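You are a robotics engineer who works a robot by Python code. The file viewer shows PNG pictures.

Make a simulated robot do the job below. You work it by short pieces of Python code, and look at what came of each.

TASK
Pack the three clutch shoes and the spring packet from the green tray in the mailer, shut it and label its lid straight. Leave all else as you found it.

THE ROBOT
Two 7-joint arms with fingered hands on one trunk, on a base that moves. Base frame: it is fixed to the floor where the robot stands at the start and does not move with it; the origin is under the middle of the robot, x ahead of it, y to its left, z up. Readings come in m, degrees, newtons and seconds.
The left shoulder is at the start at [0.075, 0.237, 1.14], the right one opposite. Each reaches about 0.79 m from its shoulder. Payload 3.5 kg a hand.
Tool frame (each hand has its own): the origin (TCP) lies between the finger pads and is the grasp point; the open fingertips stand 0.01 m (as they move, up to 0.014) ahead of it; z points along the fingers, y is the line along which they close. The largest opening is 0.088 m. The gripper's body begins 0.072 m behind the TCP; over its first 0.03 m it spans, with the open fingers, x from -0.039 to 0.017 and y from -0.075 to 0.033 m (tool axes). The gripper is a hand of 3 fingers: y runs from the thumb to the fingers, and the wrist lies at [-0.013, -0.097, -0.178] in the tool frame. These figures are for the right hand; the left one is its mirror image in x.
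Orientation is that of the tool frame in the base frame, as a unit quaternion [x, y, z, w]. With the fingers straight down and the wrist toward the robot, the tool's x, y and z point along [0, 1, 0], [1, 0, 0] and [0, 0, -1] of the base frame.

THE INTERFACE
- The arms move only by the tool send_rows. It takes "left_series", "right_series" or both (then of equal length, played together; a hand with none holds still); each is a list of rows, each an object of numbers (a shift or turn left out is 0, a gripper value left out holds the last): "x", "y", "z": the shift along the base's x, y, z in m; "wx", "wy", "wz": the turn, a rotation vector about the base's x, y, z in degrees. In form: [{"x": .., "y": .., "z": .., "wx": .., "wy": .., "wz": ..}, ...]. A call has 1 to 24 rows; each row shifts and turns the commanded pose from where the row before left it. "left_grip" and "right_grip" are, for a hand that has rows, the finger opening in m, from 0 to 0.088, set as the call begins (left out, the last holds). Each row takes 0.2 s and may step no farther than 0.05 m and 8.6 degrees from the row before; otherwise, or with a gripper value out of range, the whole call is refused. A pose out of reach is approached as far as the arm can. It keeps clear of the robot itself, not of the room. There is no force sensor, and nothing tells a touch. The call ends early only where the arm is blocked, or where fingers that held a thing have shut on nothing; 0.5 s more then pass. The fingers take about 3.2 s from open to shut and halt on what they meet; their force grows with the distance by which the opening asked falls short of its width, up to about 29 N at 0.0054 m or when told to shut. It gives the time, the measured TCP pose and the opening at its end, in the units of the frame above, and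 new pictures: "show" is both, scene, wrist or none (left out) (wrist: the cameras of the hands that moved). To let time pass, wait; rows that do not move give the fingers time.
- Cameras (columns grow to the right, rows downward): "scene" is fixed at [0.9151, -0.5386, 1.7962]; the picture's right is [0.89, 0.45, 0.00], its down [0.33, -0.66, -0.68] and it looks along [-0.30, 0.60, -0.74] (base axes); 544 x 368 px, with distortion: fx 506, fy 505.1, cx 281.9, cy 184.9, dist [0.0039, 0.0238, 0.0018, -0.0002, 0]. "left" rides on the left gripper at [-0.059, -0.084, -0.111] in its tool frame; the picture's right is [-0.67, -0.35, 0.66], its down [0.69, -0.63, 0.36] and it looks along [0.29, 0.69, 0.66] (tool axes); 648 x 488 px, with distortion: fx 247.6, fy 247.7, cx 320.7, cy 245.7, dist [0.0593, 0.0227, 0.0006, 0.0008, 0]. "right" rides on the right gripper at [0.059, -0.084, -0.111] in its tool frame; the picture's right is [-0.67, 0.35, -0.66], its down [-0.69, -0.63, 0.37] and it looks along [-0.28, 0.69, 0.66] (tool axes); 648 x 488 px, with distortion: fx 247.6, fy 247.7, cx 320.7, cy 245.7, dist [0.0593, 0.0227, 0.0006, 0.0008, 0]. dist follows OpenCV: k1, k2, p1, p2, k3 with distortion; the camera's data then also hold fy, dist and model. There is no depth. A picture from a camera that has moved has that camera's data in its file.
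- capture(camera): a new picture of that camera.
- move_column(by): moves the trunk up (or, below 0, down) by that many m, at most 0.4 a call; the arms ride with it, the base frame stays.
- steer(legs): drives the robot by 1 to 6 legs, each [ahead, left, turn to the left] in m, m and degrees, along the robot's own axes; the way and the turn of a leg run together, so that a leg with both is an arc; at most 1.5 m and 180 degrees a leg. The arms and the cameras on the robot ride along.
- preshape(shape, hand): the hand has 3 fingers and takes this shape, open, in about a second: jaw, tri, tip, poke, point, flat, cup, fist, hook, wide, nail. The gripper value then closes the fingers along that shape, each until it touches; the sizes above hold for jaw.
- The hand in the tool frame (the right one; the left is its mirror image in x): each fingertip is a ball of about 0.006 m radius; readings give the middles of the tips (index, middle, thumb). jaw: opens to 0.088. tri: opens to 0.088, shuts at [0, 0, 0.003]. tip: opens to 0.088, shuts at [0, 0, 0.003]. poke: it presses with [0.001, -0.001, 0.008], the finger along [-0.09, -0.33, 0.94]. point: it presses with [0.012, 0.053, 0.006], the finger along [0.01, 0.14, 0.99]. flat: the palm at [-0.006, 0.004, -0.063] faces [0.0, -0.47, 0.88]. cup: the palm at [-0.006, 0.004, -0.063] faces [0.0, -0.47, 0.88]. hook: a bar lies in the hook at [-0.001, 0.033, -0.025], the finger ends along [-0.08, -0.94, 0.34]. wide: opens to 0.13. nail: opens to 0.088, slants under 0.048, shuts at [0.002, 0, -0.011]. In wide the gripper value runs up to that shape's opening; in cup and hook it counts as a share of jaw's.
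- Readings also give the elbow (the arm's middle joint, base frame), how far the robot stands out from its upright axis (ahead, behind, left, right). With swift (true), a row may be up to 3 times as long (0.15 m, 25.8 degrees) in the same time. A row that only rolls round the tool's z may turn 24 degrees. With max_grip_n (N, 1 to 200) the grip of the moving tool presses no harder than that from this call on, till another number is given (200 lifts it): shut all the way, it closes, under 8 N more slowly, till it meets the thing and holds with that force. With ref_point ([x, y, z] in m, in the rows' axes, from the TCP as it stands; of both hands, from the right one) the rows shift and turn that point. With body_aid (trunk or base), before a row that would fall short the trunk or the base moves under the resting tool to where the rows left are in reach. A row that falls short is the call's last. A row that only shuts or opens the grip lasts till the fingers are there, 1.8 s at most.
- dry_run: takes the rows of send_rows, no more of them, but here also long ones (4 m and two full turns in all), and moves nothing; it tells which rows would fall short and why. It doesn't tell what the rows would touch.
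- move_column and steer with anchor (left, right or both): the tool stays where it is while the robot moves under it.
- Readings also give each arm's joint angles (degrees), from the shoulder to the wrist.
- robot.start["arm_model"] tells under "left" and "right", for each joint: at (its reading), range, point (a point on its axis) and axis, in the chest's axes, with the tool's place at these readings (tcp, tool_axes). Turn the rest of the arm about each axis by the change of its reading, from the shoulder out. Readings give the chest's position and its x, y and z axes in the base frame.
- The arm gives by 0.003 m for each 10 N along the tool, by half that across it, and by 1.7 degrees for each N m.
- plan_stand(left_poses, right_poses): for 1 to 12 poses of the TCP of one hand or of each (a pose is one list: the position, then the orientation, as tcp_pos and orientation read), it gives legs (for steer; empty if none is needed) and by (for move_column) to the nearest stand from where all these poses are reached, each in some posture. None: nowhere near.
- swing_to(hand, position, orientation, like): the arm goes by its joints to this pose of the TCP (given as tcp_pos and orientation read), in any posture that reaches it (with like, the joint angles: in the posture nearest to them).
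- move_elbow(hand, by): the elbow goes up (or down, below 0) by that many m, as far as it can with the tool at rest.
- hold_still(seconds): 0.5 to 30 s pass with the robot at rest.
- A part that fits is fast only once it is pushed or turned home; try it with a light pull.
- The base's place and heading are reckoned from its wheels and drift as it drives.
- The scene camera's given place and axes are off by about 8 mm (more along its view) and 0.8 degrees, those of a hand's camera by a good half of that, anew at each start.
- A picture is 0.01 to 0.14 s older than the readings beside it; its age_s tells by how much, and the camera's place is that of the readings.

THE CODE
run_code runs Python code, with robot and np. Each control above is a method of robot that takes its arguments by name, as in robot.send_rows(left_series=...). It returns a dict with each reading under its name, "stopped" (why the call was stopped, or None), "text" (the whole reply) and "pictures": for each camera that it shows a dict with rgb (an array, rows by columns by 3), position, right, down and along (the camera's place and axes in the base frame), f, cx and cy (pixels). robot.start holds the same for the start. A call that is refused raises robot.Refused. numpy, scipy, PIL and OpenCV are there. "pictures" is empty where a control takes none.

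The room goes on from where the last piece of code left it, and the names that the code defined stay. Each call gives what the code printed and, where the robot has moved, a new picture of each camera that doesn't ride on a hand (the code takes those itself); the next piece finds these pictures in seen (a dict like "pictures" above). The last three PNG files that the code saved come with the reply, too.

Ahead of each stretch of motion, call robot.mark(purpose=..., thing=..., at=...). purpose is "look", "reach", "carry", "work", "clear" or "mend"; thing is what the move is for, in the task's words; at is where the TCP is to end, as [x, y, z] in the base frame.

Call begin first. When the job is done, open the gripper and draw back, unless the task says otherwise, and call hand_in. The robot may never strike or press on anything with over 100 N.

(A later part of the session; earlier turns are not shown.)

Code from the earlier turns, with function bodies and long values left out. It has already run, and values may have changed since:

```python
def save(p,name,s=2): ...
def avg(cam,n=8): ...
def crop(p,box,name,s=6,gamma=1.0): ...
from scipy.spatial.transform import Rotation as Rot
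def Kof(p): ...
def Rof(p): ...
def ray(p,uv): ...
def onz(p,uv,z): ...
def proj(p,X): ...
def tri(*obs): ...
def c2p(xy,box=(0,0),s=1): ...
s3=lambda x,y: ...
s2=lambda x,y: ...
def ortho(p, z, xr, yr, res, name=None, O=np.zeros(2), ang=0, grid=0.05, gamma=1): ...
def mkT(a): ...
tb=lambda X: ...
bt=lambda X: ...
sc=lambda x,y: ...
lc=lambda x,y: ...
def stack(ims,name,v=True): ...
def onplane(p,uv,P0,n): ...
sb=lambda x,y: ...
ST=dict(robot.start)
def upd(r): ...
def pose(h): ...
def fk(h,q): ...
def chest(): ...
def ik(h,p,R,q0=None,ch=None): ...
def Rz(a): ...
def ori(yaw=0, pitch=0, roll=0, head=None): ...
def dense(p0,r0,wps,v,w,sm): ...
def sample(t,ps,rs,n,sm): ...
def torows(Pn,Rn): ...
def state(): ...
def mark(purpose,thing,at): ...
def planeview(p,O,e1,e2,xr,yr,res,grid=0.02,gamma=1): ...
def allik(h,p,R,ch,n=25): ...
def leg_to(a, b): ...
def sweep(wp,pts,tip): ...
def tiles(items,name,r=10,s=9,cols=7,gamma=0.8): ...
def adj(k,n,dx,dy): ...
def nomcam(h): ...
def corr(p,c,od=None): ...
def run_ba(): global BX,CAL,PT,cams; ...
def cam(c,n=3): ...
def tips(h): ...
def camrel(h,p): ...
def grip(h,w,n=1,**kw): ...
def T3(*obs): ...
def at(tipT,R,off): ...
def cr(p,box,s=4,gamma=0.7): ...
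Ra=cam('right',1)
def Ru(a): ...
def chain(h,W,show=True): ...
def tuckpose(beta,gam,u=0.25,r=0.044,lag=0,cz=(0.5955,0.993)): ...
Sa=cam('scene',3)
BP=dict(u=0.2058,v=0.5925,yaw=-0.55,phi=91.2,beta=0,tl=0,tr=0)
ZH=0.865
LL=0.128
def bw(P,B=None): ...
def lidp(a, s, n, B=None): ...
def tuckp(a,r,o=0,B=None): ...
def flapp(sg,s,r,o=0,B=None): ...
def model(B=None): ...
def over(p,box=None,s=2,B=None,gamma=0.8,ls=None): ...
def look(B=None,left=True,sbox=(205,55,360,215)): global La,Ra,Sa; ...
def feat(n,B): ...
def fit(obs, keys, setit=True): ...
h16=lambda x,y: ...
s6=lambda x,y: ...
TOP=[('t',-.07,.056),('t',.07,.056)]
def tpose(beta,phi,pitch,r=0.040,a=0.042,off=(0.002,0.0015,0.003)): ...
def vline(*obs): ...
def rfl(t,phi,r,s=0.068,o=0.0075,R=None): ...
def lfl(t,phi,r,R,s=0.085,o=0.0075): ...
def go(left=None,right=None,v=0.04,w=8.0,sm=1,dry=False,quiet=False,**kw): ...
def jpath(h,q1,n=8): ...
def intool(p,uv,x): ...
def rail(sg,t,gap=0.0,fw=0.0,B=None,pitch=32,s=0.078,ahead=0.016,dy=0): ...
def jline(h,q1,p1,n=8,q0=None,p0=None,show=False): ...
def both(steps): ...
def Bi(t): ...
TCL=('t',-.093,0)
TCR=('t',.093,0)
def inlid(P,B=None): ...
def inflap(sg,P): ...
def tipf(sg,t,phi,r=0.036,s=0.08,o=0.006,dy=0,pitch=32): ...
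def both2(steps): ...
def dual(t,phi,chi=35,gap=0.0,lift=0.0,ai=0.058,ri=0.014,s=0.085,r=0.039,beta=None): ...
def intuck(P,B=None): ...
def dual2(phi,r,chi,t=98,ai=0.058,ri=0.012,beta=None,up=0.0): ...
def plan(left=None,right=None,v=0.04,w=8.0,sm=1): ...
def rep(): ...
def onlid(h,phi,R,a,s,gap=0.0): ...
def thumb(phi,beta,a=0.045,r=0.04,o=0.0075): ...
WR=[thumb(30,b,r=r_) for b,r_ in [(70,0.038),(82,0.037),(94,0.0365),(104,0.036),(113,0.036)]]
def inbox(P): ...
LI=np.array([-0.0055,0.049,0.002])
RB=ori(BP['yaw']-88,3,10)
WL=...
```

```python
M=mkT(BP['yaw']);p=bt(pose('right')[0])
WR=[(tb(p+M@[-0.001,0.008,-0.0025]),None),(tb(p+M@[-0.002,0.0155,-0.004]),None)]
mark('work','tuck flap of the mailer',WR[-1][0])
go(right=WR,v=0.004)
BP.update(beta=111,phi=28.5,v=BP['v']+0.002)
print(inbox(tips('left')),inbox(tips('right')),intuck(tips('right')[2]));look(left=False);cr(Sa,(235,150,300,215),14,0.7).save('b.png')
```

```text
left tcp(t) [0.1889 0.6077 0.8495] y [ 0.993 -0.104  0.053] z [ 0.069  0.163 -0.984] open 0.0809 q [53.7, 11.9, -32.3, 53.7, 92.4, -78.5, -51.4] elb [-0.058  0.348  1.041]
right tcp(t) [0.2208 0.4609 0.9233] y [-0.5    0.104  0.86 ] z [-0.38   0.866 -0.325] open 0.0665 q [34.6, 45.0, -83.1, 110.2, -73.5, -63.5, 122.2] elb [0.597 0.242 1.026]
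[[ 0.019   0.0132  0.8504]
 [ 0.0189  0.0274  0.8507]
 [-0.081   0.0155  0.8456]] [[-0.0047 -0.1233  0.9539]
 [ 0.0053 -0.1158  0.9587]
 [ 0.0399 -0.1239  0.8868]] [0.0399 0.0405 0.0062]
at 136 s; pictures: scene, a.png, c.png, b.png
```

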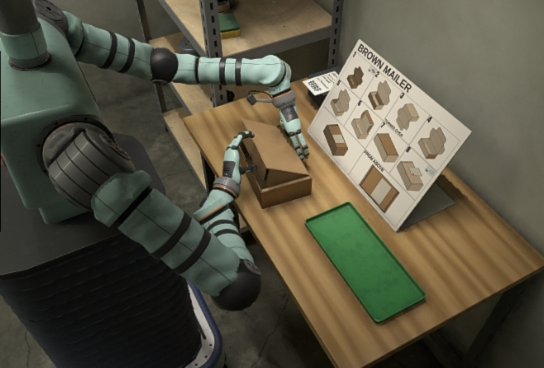

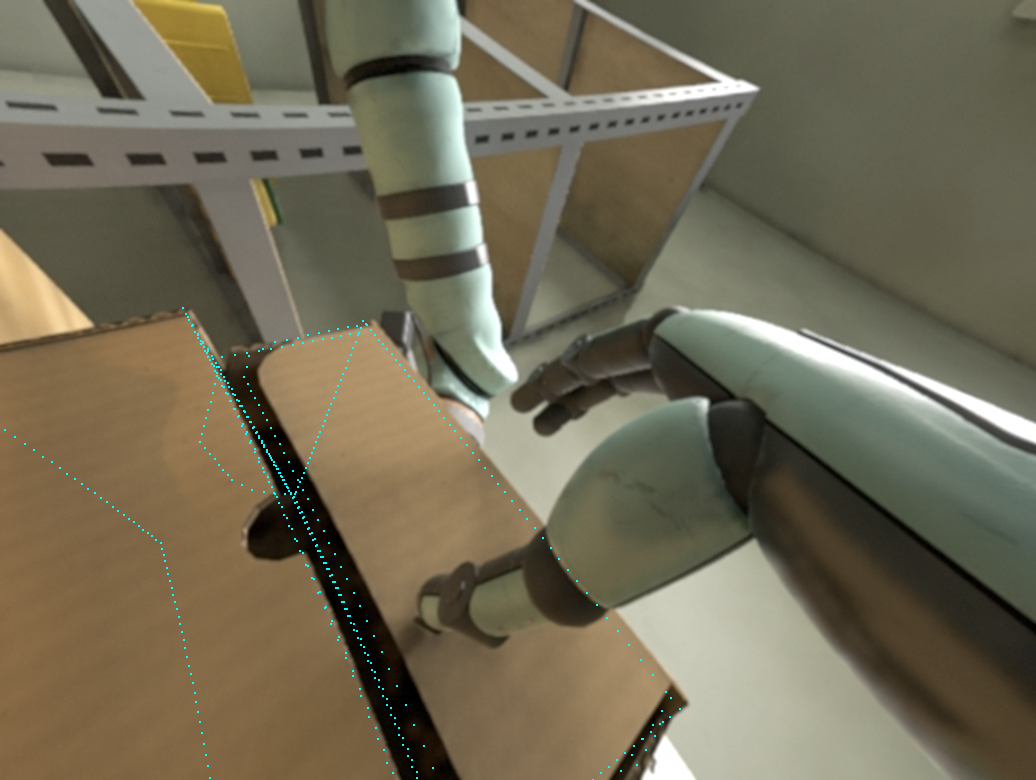

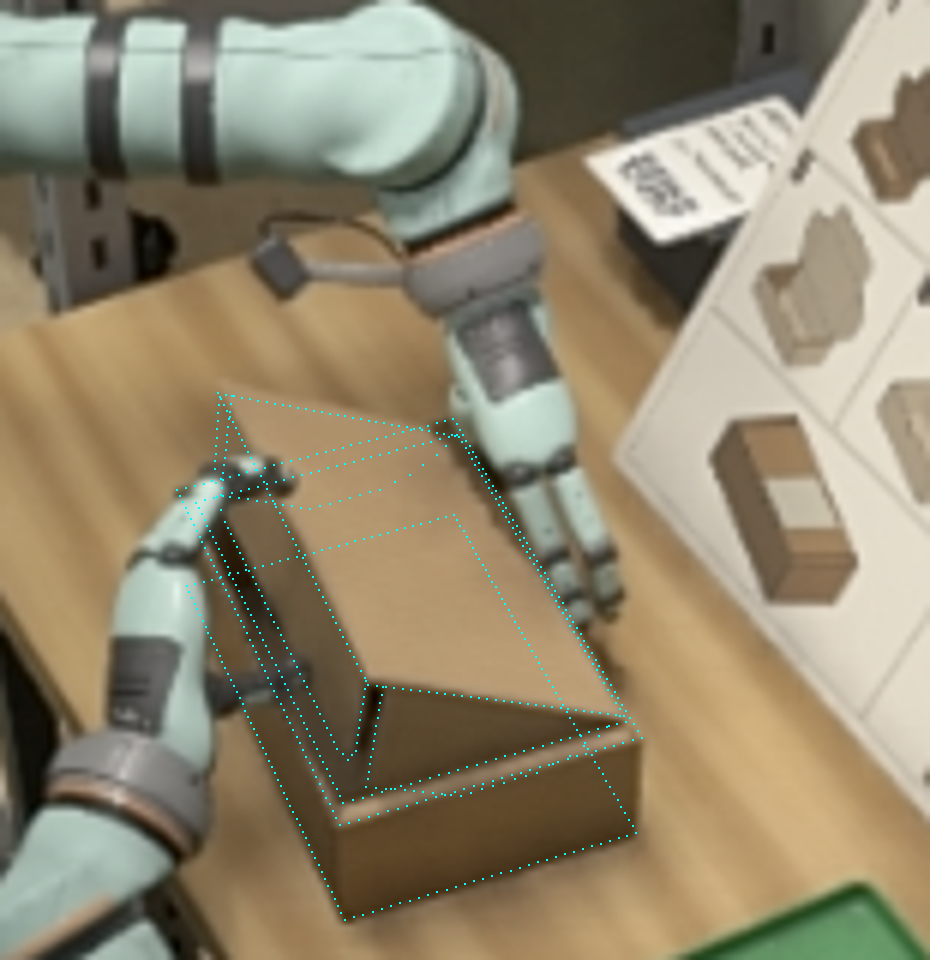

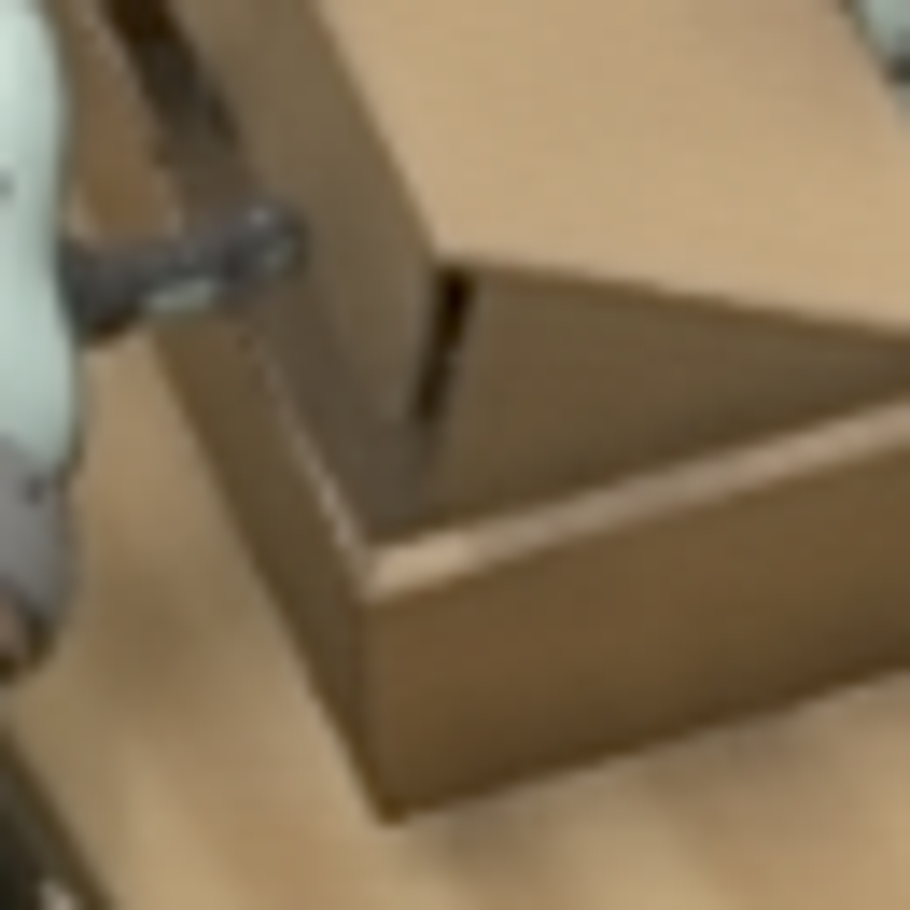

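```python
BP.update(beta=112,phi=29.5,v=0.5865)
M=mkT(BP['yaw']);Aax=tb(M@[1,0,0]);Rn=pose('right')[1];FT=np.array(ST['right_fingertips']);th0=inbox(tips('right')[2]);print(th0)
def roll(th,ang):
    R=Rot.from_rotvec(-Aax*np.radians(ang))*Rn;return at(bw(th),R,FT[2]),R
def touch(th,phi):
    for ang in np.arange(30,100,0.5):
        p,R=roll(th,ang);c=[inlid(bt(p+R.apply(t)),dict(BP,phi=phi)) for t in FT[:2]]
        if max(x[2] for x in c)>-0.0075: return ang,np.round(c,3)
seq=[]
for f,z in [(29.5,th0[2]),(27,0.884),(24.5,0.881),(22,0.879),(19.5,0.878)]:
    B=dict(BP,phi=f,beta=112 if f>23 else 110);rr=np.linspace(0,0.056,57);P_=np.array([inbox(tuckp(th0[0],x,0.0068,B)) for x in rr]);i=np.argmin(abs(P_[:,2]-z))
    ang,c=touch(P_[i],f);seq.append((P_[i],ang));print(f,P_[i],rr[i],ang,c.tolist(),'tip',inbox(tuckp(0,.056,.0015,B)))
WR=[roll(th0,a) for a in np.arange(8,seq[0][1]-3,8)]+[roll(*seq[0])]
chain('right',WR[::2]+[roll(*seq[-1])])
mark('work','lid of the mailer',roll(*seq[-1])[0])
go(right=WR,w=6)
print(inbox(tips('right')),intuck(tips('right')[2]),[inlid(x) for x in tips('right')[:2]]);look(left=False);cr(Sa,(235,150,300,215),14,0.7).save('b.png')
```

```text
[ 0.0398 -0.1233  0.8868]
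29.5 [ 0.0398 -0.1238  0.8863] 0.043000000000000003 70.0 [[-0.005, 0.074, -0.008], [0.005, 0.065, -0.007]] tip [-0.     -0.1202  0.8727]
27 [ 0.0398 -0.1243  0.8839] 0.04 70.0 [[-0.005, 0.073, -0.009], [0.005, 0.064, -0.007]] tip [-0.     -0.1204  0.8675]
24.5 [ 0.0398 -0.1249  0.8814] 0.037 70.5 [[-0.005, 0.072, -0.009], [0.005, 0.063, -0.007]] tip [-0.     -0.1204  0.8622]
22 [ 0.0398 -0.1267  0.8792] 0.034 70.5 [[-0.005, 0.072, -0.01], [0.005, 0.063, -0.007]] tip [-0.     -0.1221  0.857 ]
19.5 [ 0.0398 -0.1272  0.8777] 0.03 71.5 [[-0.005, 0.071, -0.01], [0.005, 0.062, -0.007]] tip [ 0.     -0.1217  0.8517]
[0.221 0.466 0.923] [ 36.  46. -82. 113. -65. -59. 120.] err 0.0 elb [0.61 0.25 1.03] wr [0.347 0.307 0.922]
[0.223 0.476 0.92 ] [ 39.  49. -80. 118. -45. -53. 115.] err 0.0 elb [0.61 0.26 1.05] wr [0.349 0.322 0.959]
[0.224 0.484 0.915] [ 46.  52. -80. 119. -24. -48. 114.] err 0.0 elb [0.62 0.28 1.08] wr [0.352 0.346 0.989]
[0.225 0.491 0.908] [ 55.  53. -83. 117.  -5. -41. 114.] err 0.0 elb [0.62 0.31 1.11] wr [0.357 0.378 1.012]
[0.225 0.495 0.899] [ 64.  54. -89. 113.  10. -31. 114.] err 0.0 elb [0.61 0.33 1.15] wr [0.361 0.409 1.024]
[0.225 0.492 0.89 ] [ 63.  53. -90. 112.  10. -30. 114.] err 0.0 elb [0.61 0.33 1.14] wr [0.361 0.41  1.016]
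left tcp(t) [0.1887 0.6079 0.8495] y [ 0.993 -0.104  0.052] z [ 0.068  0.161 -0.985] open 0.0799 q [53.7, 11.9, -32.3, 53.8, 92.3, -78.5, -51.4] elb [-0.058  0.348  1.041]
right tcp(t) [0.2261 0.4965 0.9017] y [-0.388  0.882  0.266] z [-0.498  0.042 -0.866] open 0.0672 q [61.3, 54.4, -86.4, 113.9, 10.9, -32.2, 112.0] elb [0.609 0.32  1.142]
[[-0.0049 -0.0577  0.9116]
 [ 0.0048 -0.0503  0.9066]
 [ 0.0401 -0.1216  0.8891]] [0.0401 0.04   0.0051] [array([-0.0049,  0.0732, -0.0122]), array([ 0.0048,  0.0642, -0.0114])]
at 140 s; pictures: scene, a.png, c.png, b.png
```

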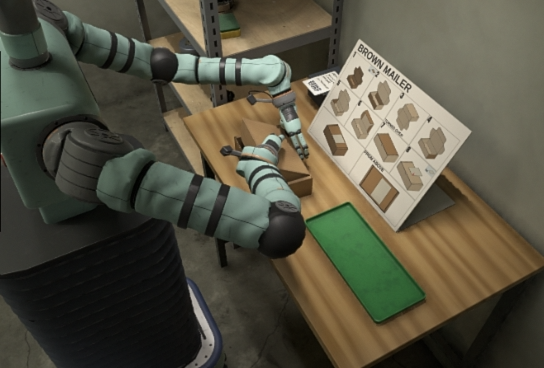

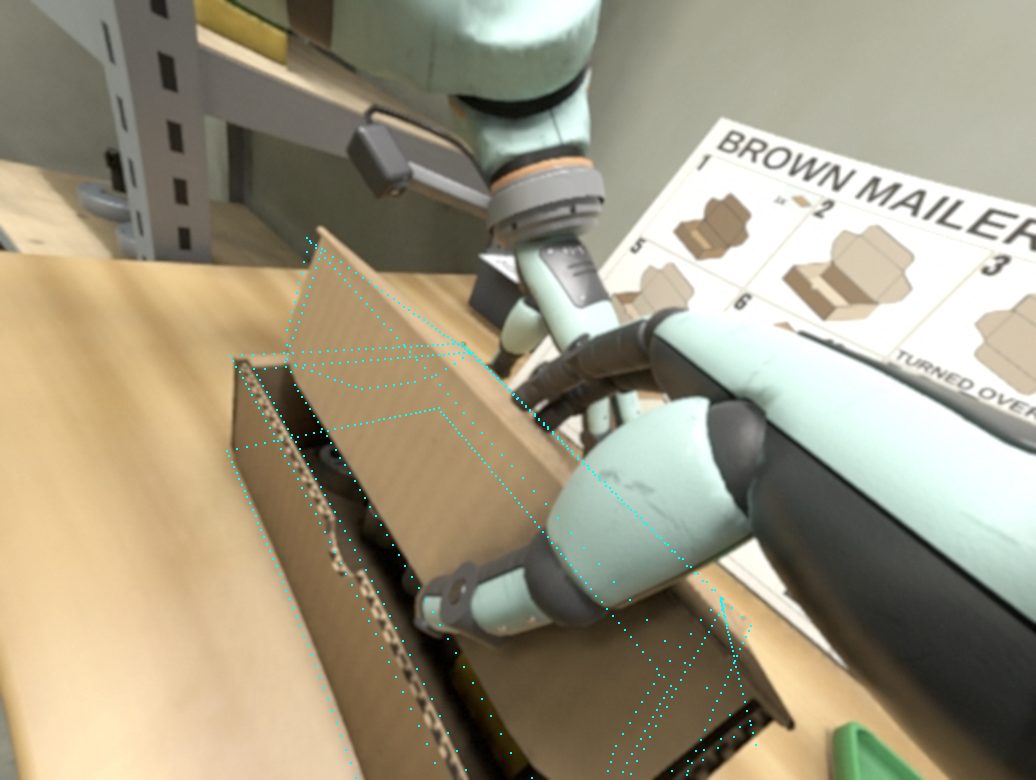

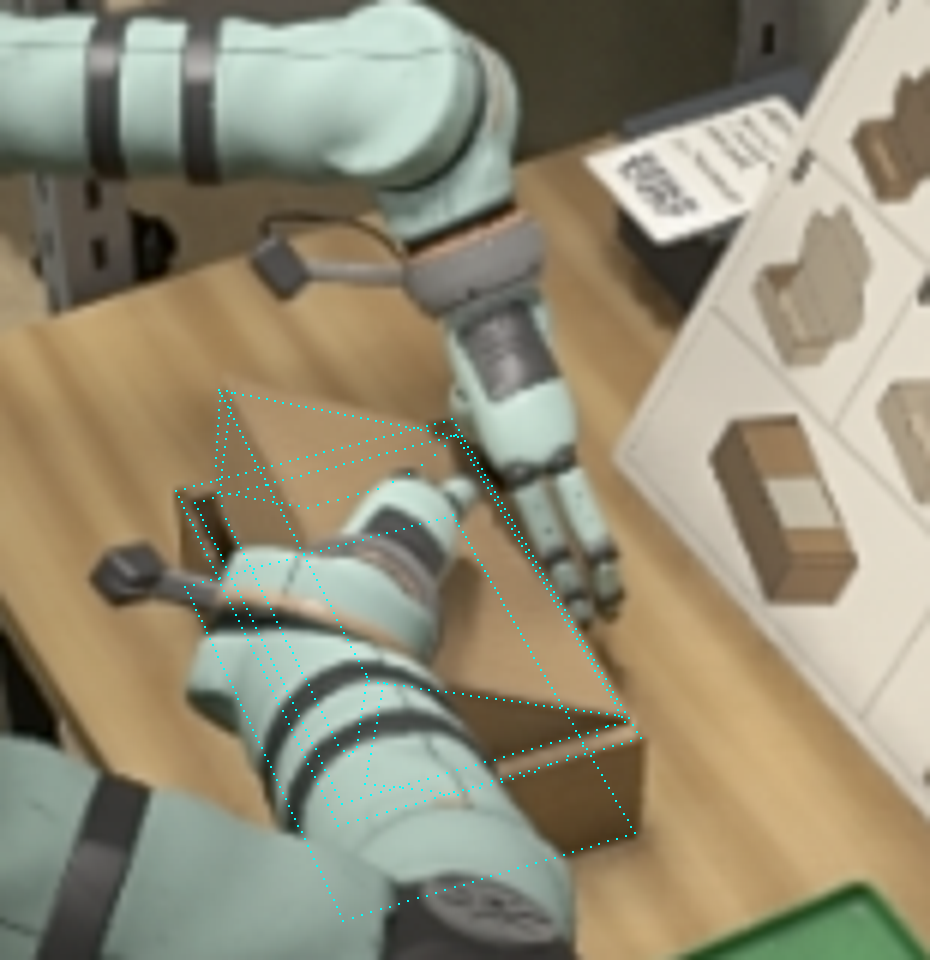

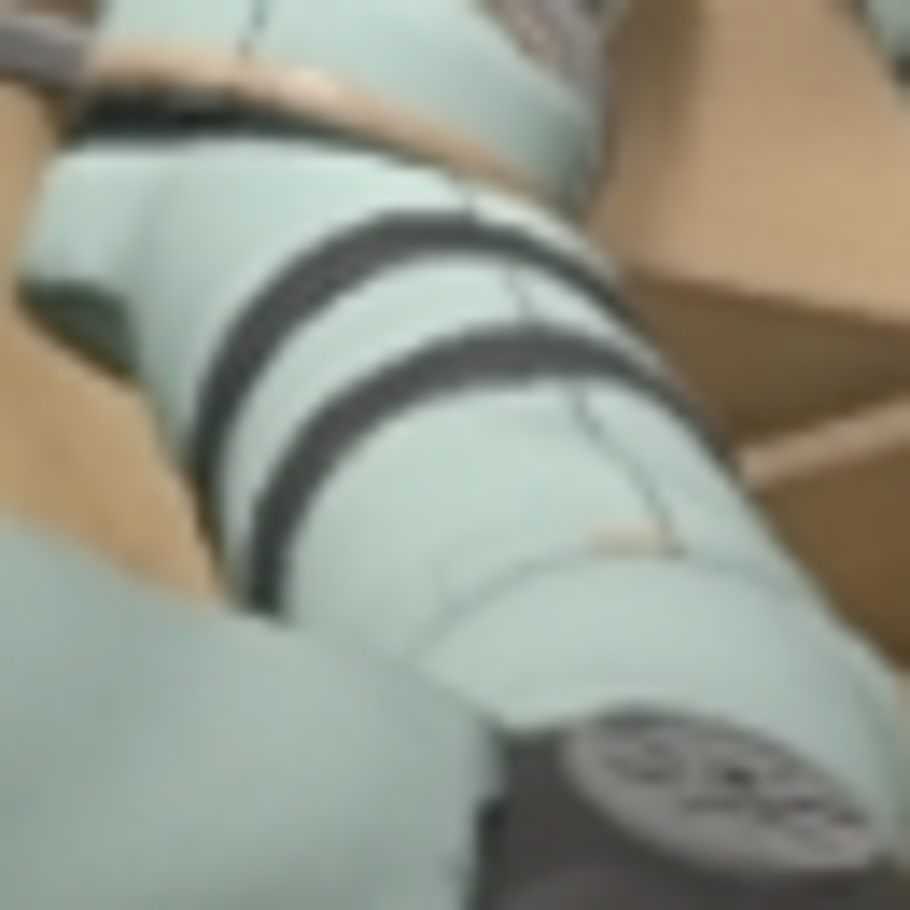

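```python
import inspect
print(BP); print(seq)
state()
look()
```

```text
{'u': 0.2174, 'v': 0.5865, 'yaw': -7.5677, 'phi': 29.5, 'beta': 112, 'tl': 90, 'tr': 90}
[(array([ 0.0398, -0.1238,  0.8863]), np.float64(70.0)), (array([ 0.0398, -0.1243,  0.8839]), np.float64(70.0)), (array([ 0.0398, -0.1249,  0.8814]), np.float64(70.5)), (array([ 0.0398, -0.1267,  0.8792]), np.float64(70.5)), (array([ 0.0398, -0.1272,  0.8777]), np.float64(71.5))]
left tcp(t) [0.1887 0.6079 0.8495] y [ 0.993 -0.104  0.052] z [ 0.068  0.161 -0.985] open 0.0799 q [53.7, 11.9, -32.3, 53.8, 92.3, -78.5, -51.4] elb [-0.058  0.348  1.041]
right tcp(t) [0.2261 0.4965 0.9017] y [-0.388  0.882  0.266] z [-0.498  0.042 -0.866] open 0.0672 q [61.3, 54.4, -86.4, 113.9, 10.9, -32.2, 112.0] elb [0.609 0.32  1.142]
at 142 s; pictures: a.png, c.png, b.png
```

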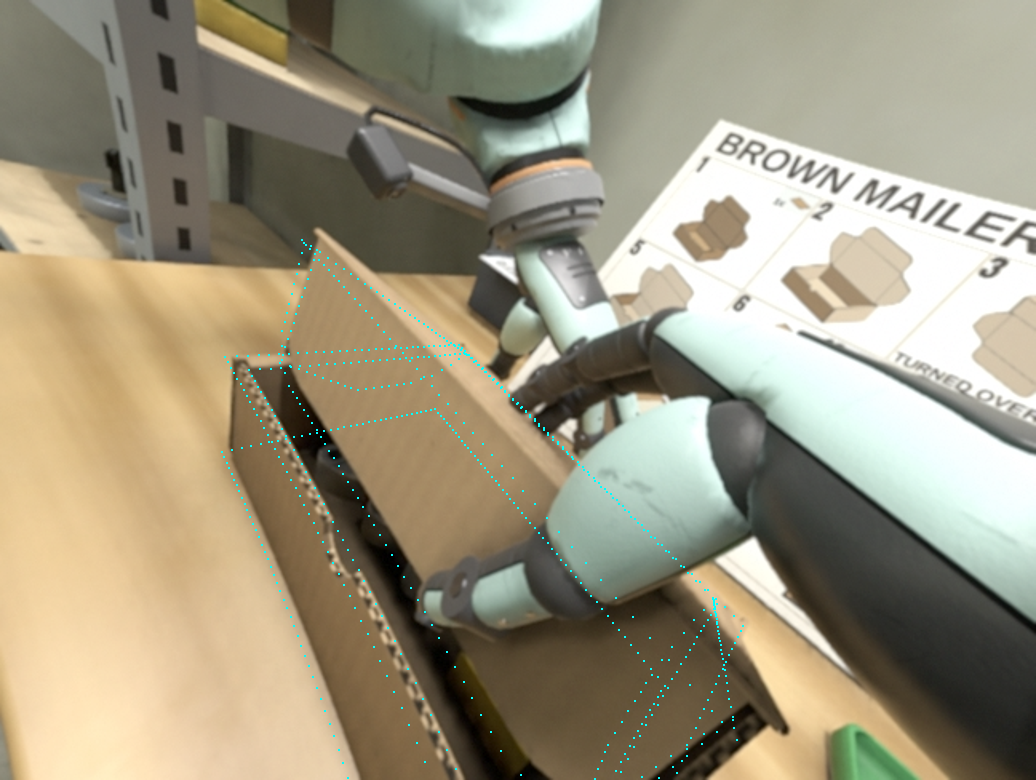

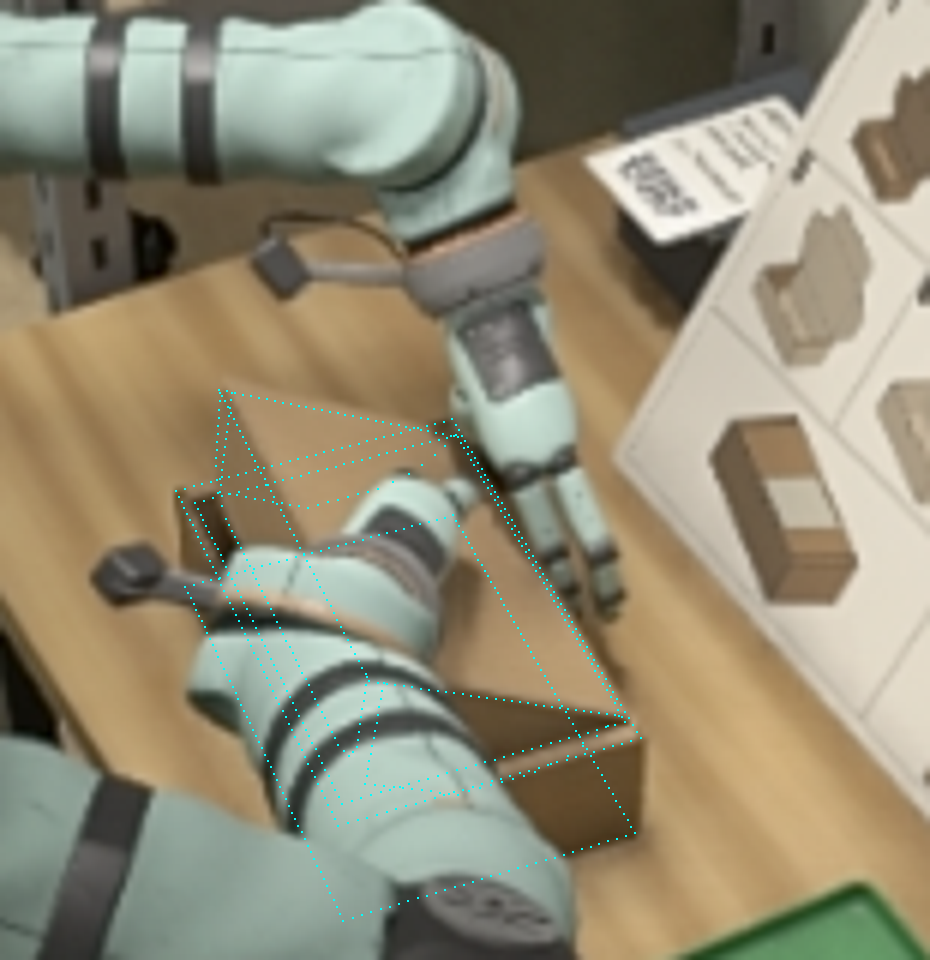

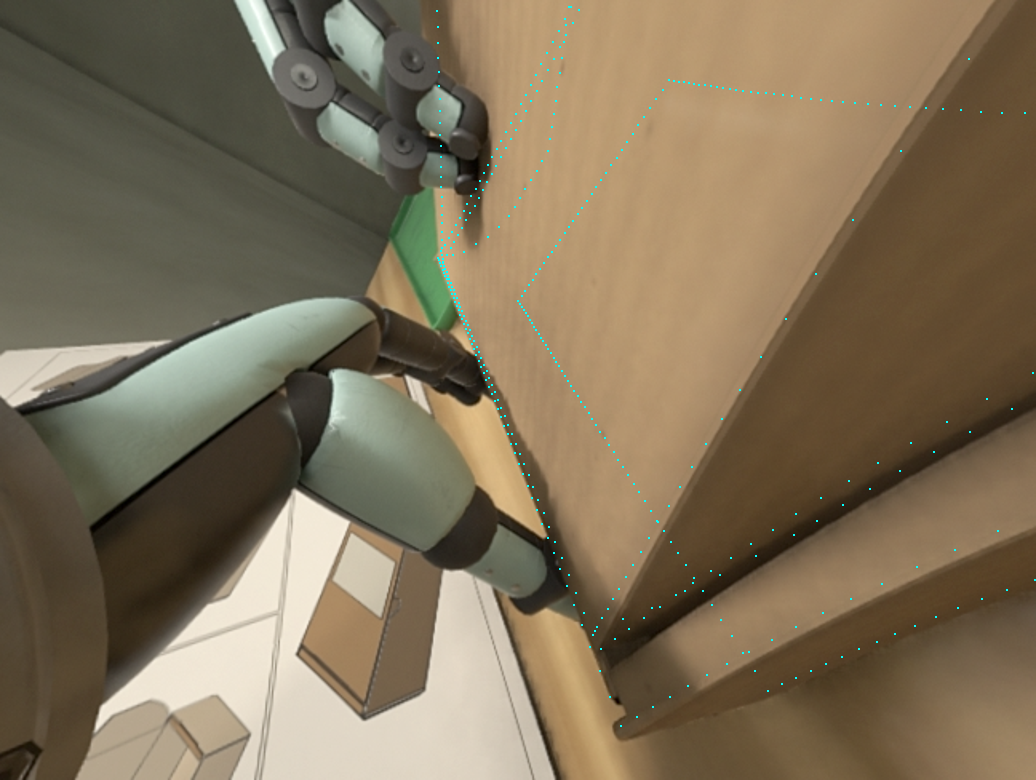

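```python
print(LL,ZH,FT, ST['right_fingertips'])
for s,phi in zip(seq,[29.5,27,24.5,22,19.5]):
    p,R=roll(*s);B=dict(BP,phi=phi)
    print(phi,[np.round(inlid(bt(p+R.apply(t)),B),4) for t in ST['right_fingertips']])
W=[roll(*s) for s in seq[1:4]]
mark('work','mailer lid',W[-1][0])
r=go(right=W,v=0.003)
print(inbox(tips('right')))
BP['phi']=23
look()
```

```text
0.128 0.865 [[ 0.0047  0.0389  0.0032]
 [-0.0087  0.0383  0.0028]
 [-0.0001 -0.0415  0.0027]] [[0.0049, 0.0403, 0.0033], [-0.0083, 0.0402, 0.0027], [-0.0002, -0.0409, 0.0019]]
29.5 [array([-0.0057,  0.0735, -0.009 ]), array([ 0.004 ,  0.0645, -0.0084]), array([0.0399, 0.1181, 0.0414])]
27 [array([-0.0057,  0.0724, -0.0098]), array([ 0.004 ,  0.0635, -0.0087]), array([0.0399, 0.1192, 0.0387])]
24.5 [array([-0.0057,  0.071 , -0.0101]), array([ 0.004 ,  0.0621, -0.0085]), array([0.0399, 0.1203, 0.0359])]
22 [array([-0.0057,  0.0713, -0.0105]), array([ 0.004 ,  0.0625, -0.0085]), array([0.0399, 0.1225, 0.0333])]
19.5 [array([-0.0057,  0.07  , -0.011 ]), array([ 0.004 ,  0.0614, -0.0085]), array([0.0399, 0.1238, 0.0296])]
STOPPED: stopped in row 4 (right hand): the held thing left the tool; the commanded pose is now the measured one
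left tcp(t) [0.1888 0.608  0.8494] y [ 0.993 -0.102  0.052] z [ 0.068  0.161 -0.985] open 0.0791 q [53.6, 11.9, -32.3, 53.9, 92.3, -78.5, -51.3] elb [-0.056  0.35   1.044]
right tcp(t) [0.2257 0.4948 0.8975] y [-0.39   0.881  0.268] z [-0.493  0.046 -0.869] open 0.0647 q [60.7, 54.0, -86.3, 113.8, 10.6, -32.7, 111.6] elb [0.608 0.317 1.137]
OFF right [0.0007 0.0026 0.0054] clock: 143.3
left_tcp_pos: [0.5061, 0.3862, 0.8494]
left_orientation: [0.907, 0.413, 0.087, -0.011]
left_opening: 0.0791
left_shape: jaw
left_fingertips: [[-0.0048, 0.0409, 0.003], [0.009, 0.0501, 0.0
[[-0.0041 -0.061   0.9059]
 [ 0.0051 -0.0531  0.9023]
 [ 0.0389 -0.1213  0.8854]]
at 143 s; pictures: scene, a.png, c.png, b.png
```

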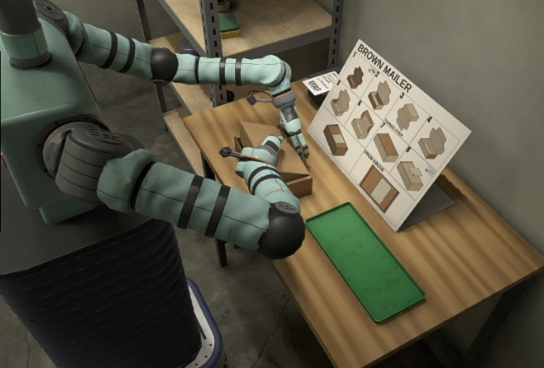

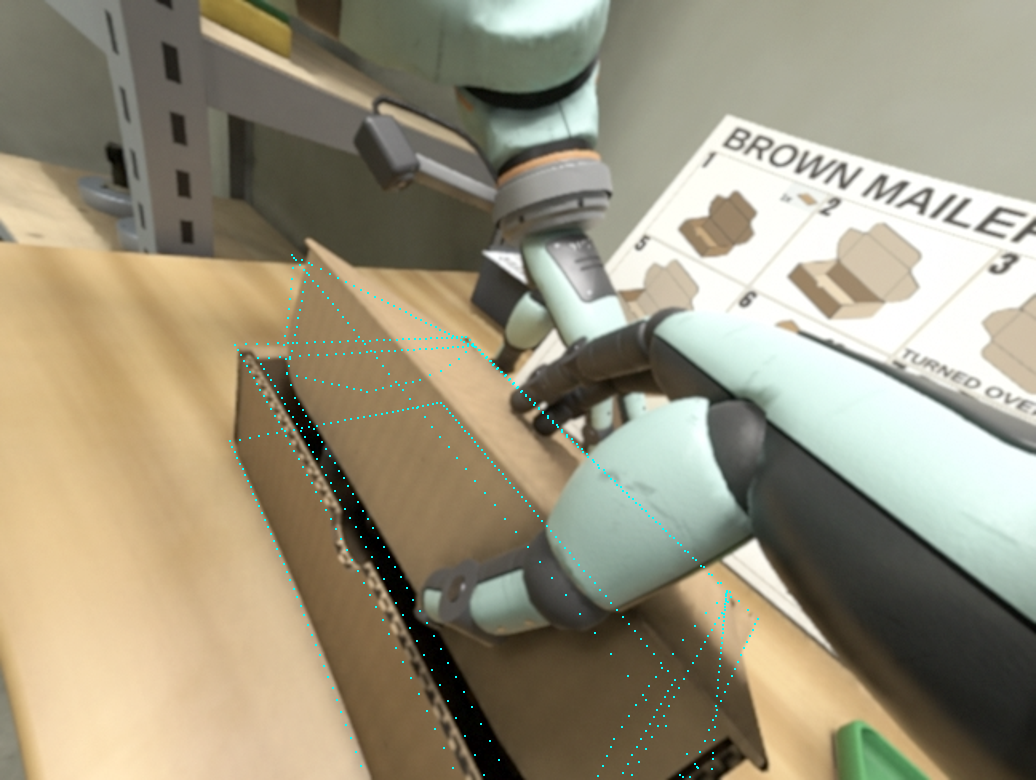

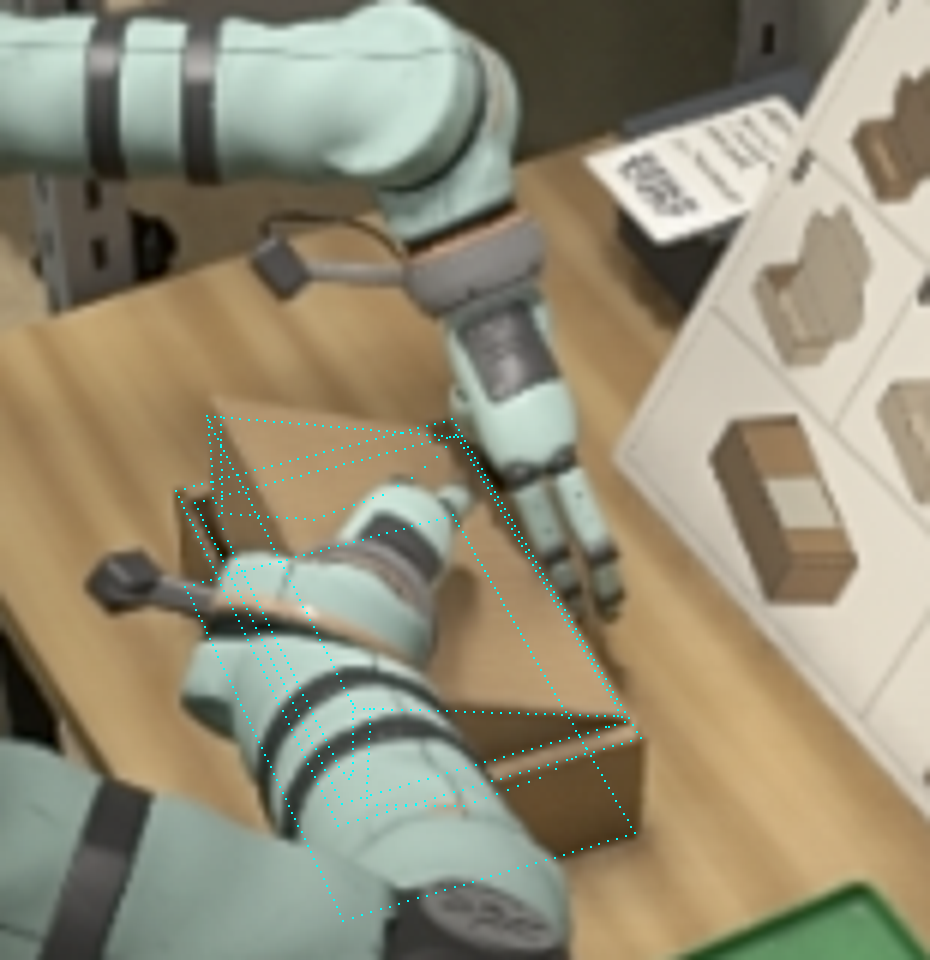

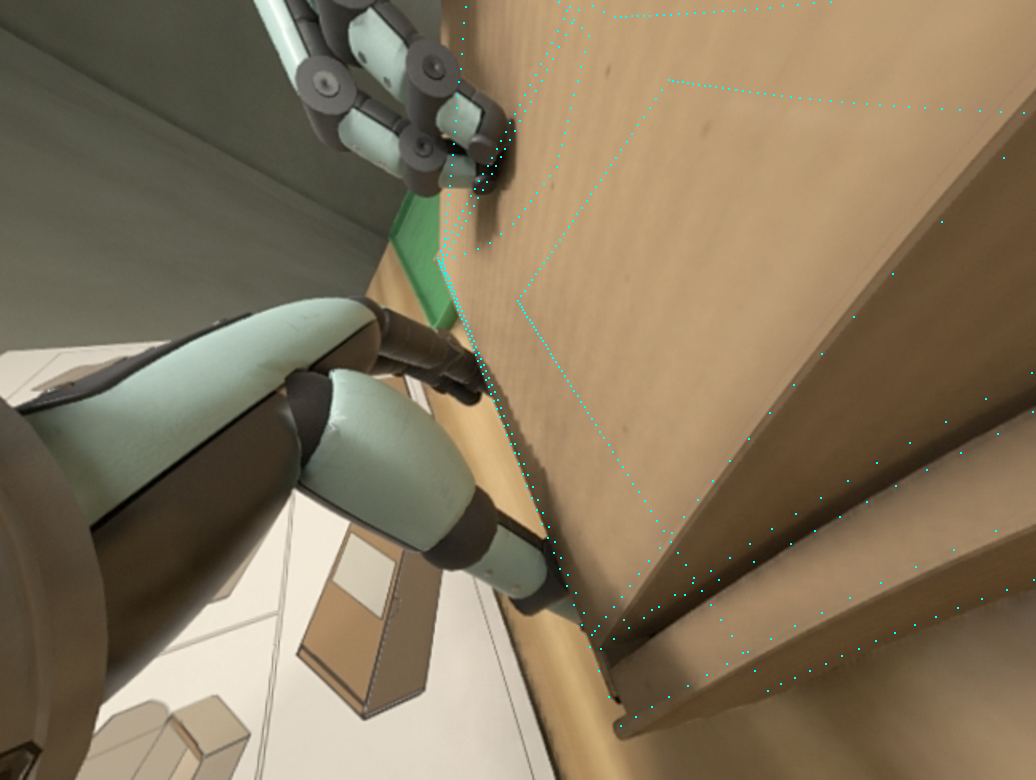

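```python
print(ST['right_fingertips'])
BP['phi']=26.5;BP['beta']=112
over(Ra,(120,120,330,330),5,B=BP).save('a.png')
over(Ra,(230,290,500,488),4,B=BP).save('b.png')
over(La,B=BP,s=1.6).save('c.png')
```

```text
[[0.0044, 0.0382, 0.0042], [-0.0081, 0.0391, 0.0026], [-0.0003, -0.0385, 0.0019]]
at 143 s; pictures: a.png, b.png, c.png
```

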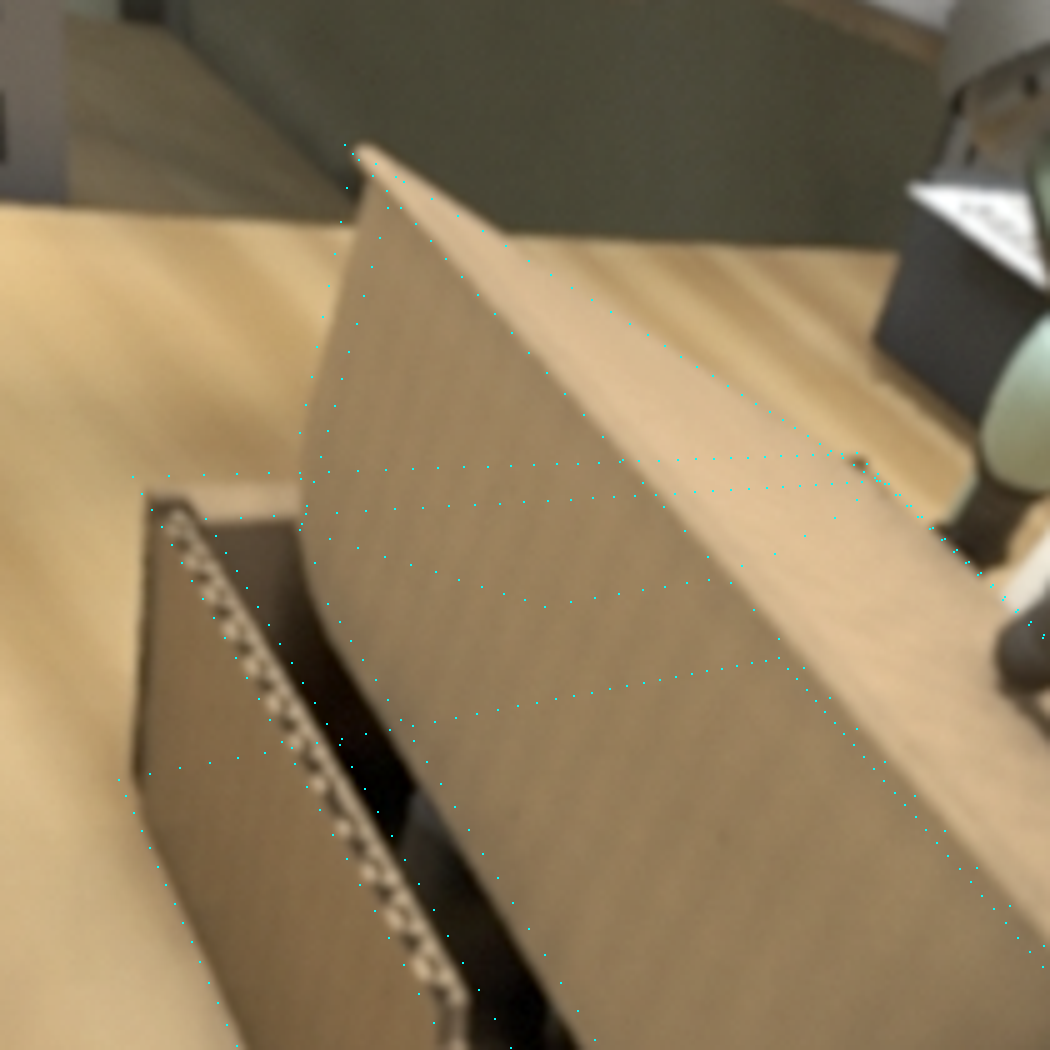

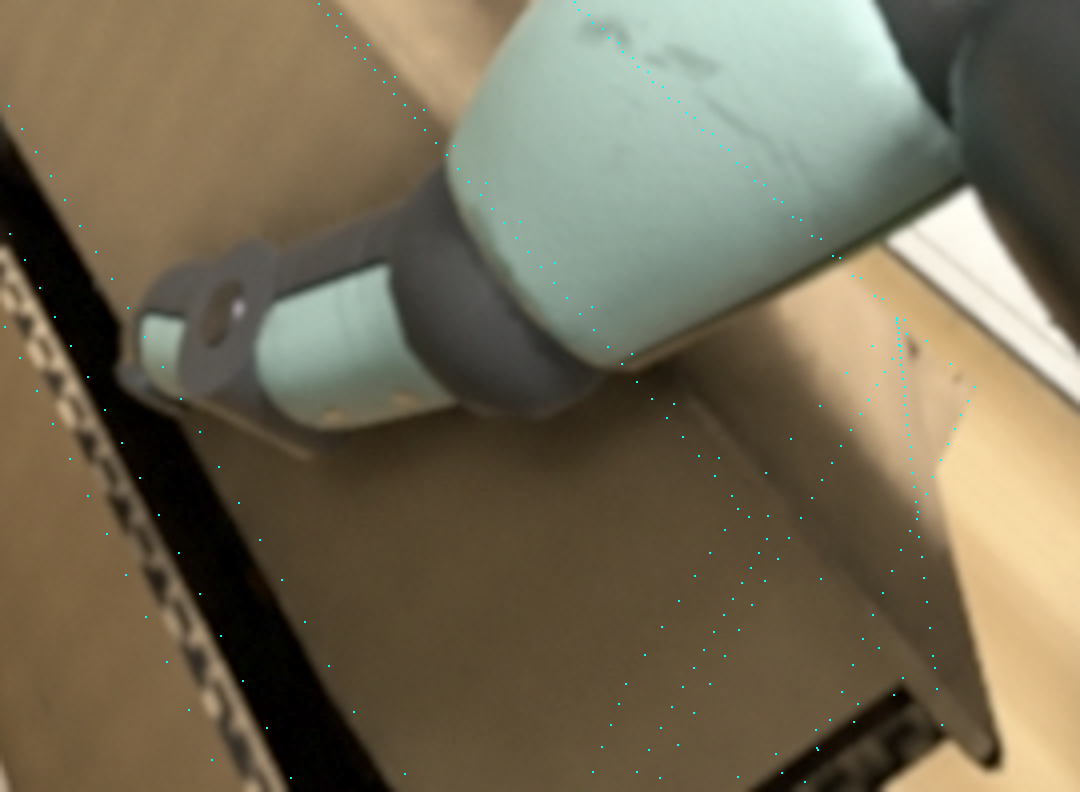

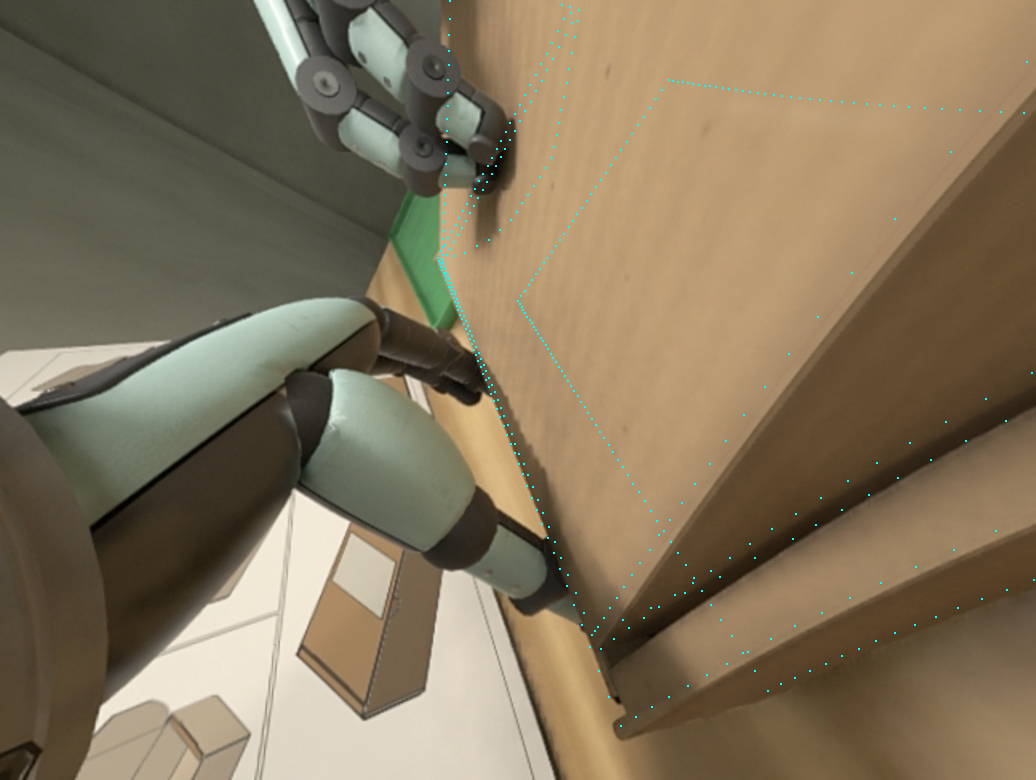

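```python
FT=np.array(ST['right_fingertips'])
sq=[(np.array([0.039,-0.1232,0.8822]),70.5),(np.array([0.039,-0.1255,0.8792]),71.5),(np.array([0.039,-0.1275,0.8772]),73.0)]
for s,phi in zip(sq,[23,20.5,18]):
    p,R=roll(*s);B=dict(BP,phi=phi)
    print(phi,[np.round(inlid(bt(p+R.apply(t)),B),4) for t in FT])
print([np.round(inlid(t,dict(BP,phi=26)),4) for t in tips('right')])
W=[roll(*s) for s in sq]
mark('work','mailer lid',W[-1][0])
r=go(right=W,v=0.003)
print(inbox(tips('right')))
BP['phi']=19;BP['beta']=104
look()
```

```text
23 [array([-0.0045,  0.0721, -0.0091]), array([ 0.0047,  0.0634, -0.0088]), array([0.039 , 0.1201, 0.0323])]
20.5 [array([-0.0045,  0.072 , -0.0077]), array([ 0.0047,  0.0634, -0.0069]), array([0.039 , 0.1225, 0.0307])]
18 [array([-0.0045,  0.072 , -0.0069]), array([ 0.0047,  0.0634, -0.0055]), array([0.039 , 0.125 , 0.0278])]
[array([-0.0041,  0.0728, -0.01  ]), array([ 0.0051,  0.0641, -0.0103]), array([0.0389, 0.118 , 0.0348])]
left tcp(t) [0.1892 0.6078 0.8495] y [ 0.994 -0.1    0.05 ] z [ 0.066  0.162 -0.985] open 0.0791 q [53.7, 11.9, -32.3, 53.7, 92.3, -78.5, -51.4] elb [-0.055  0.35   1.046]
right tcp(t) [0.2242 0.4909 0.8893] y [-0.392  0.892  0.225] z [-0.495  0.001 -0.869] open 0.066 q [61.4, 53.5, -87.6, 112.7, 12.9, -31.1, 111.3] elb [0.606 0.323 1.136]
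[[-0.0052 -0.0648  0.8962]
 [ 0.0044 -0.0556  0.8918]
 [ 0.0389 -0.1281  0.8786]]
at 145 s; pictures: scene, a.png, c.png, b.png
```

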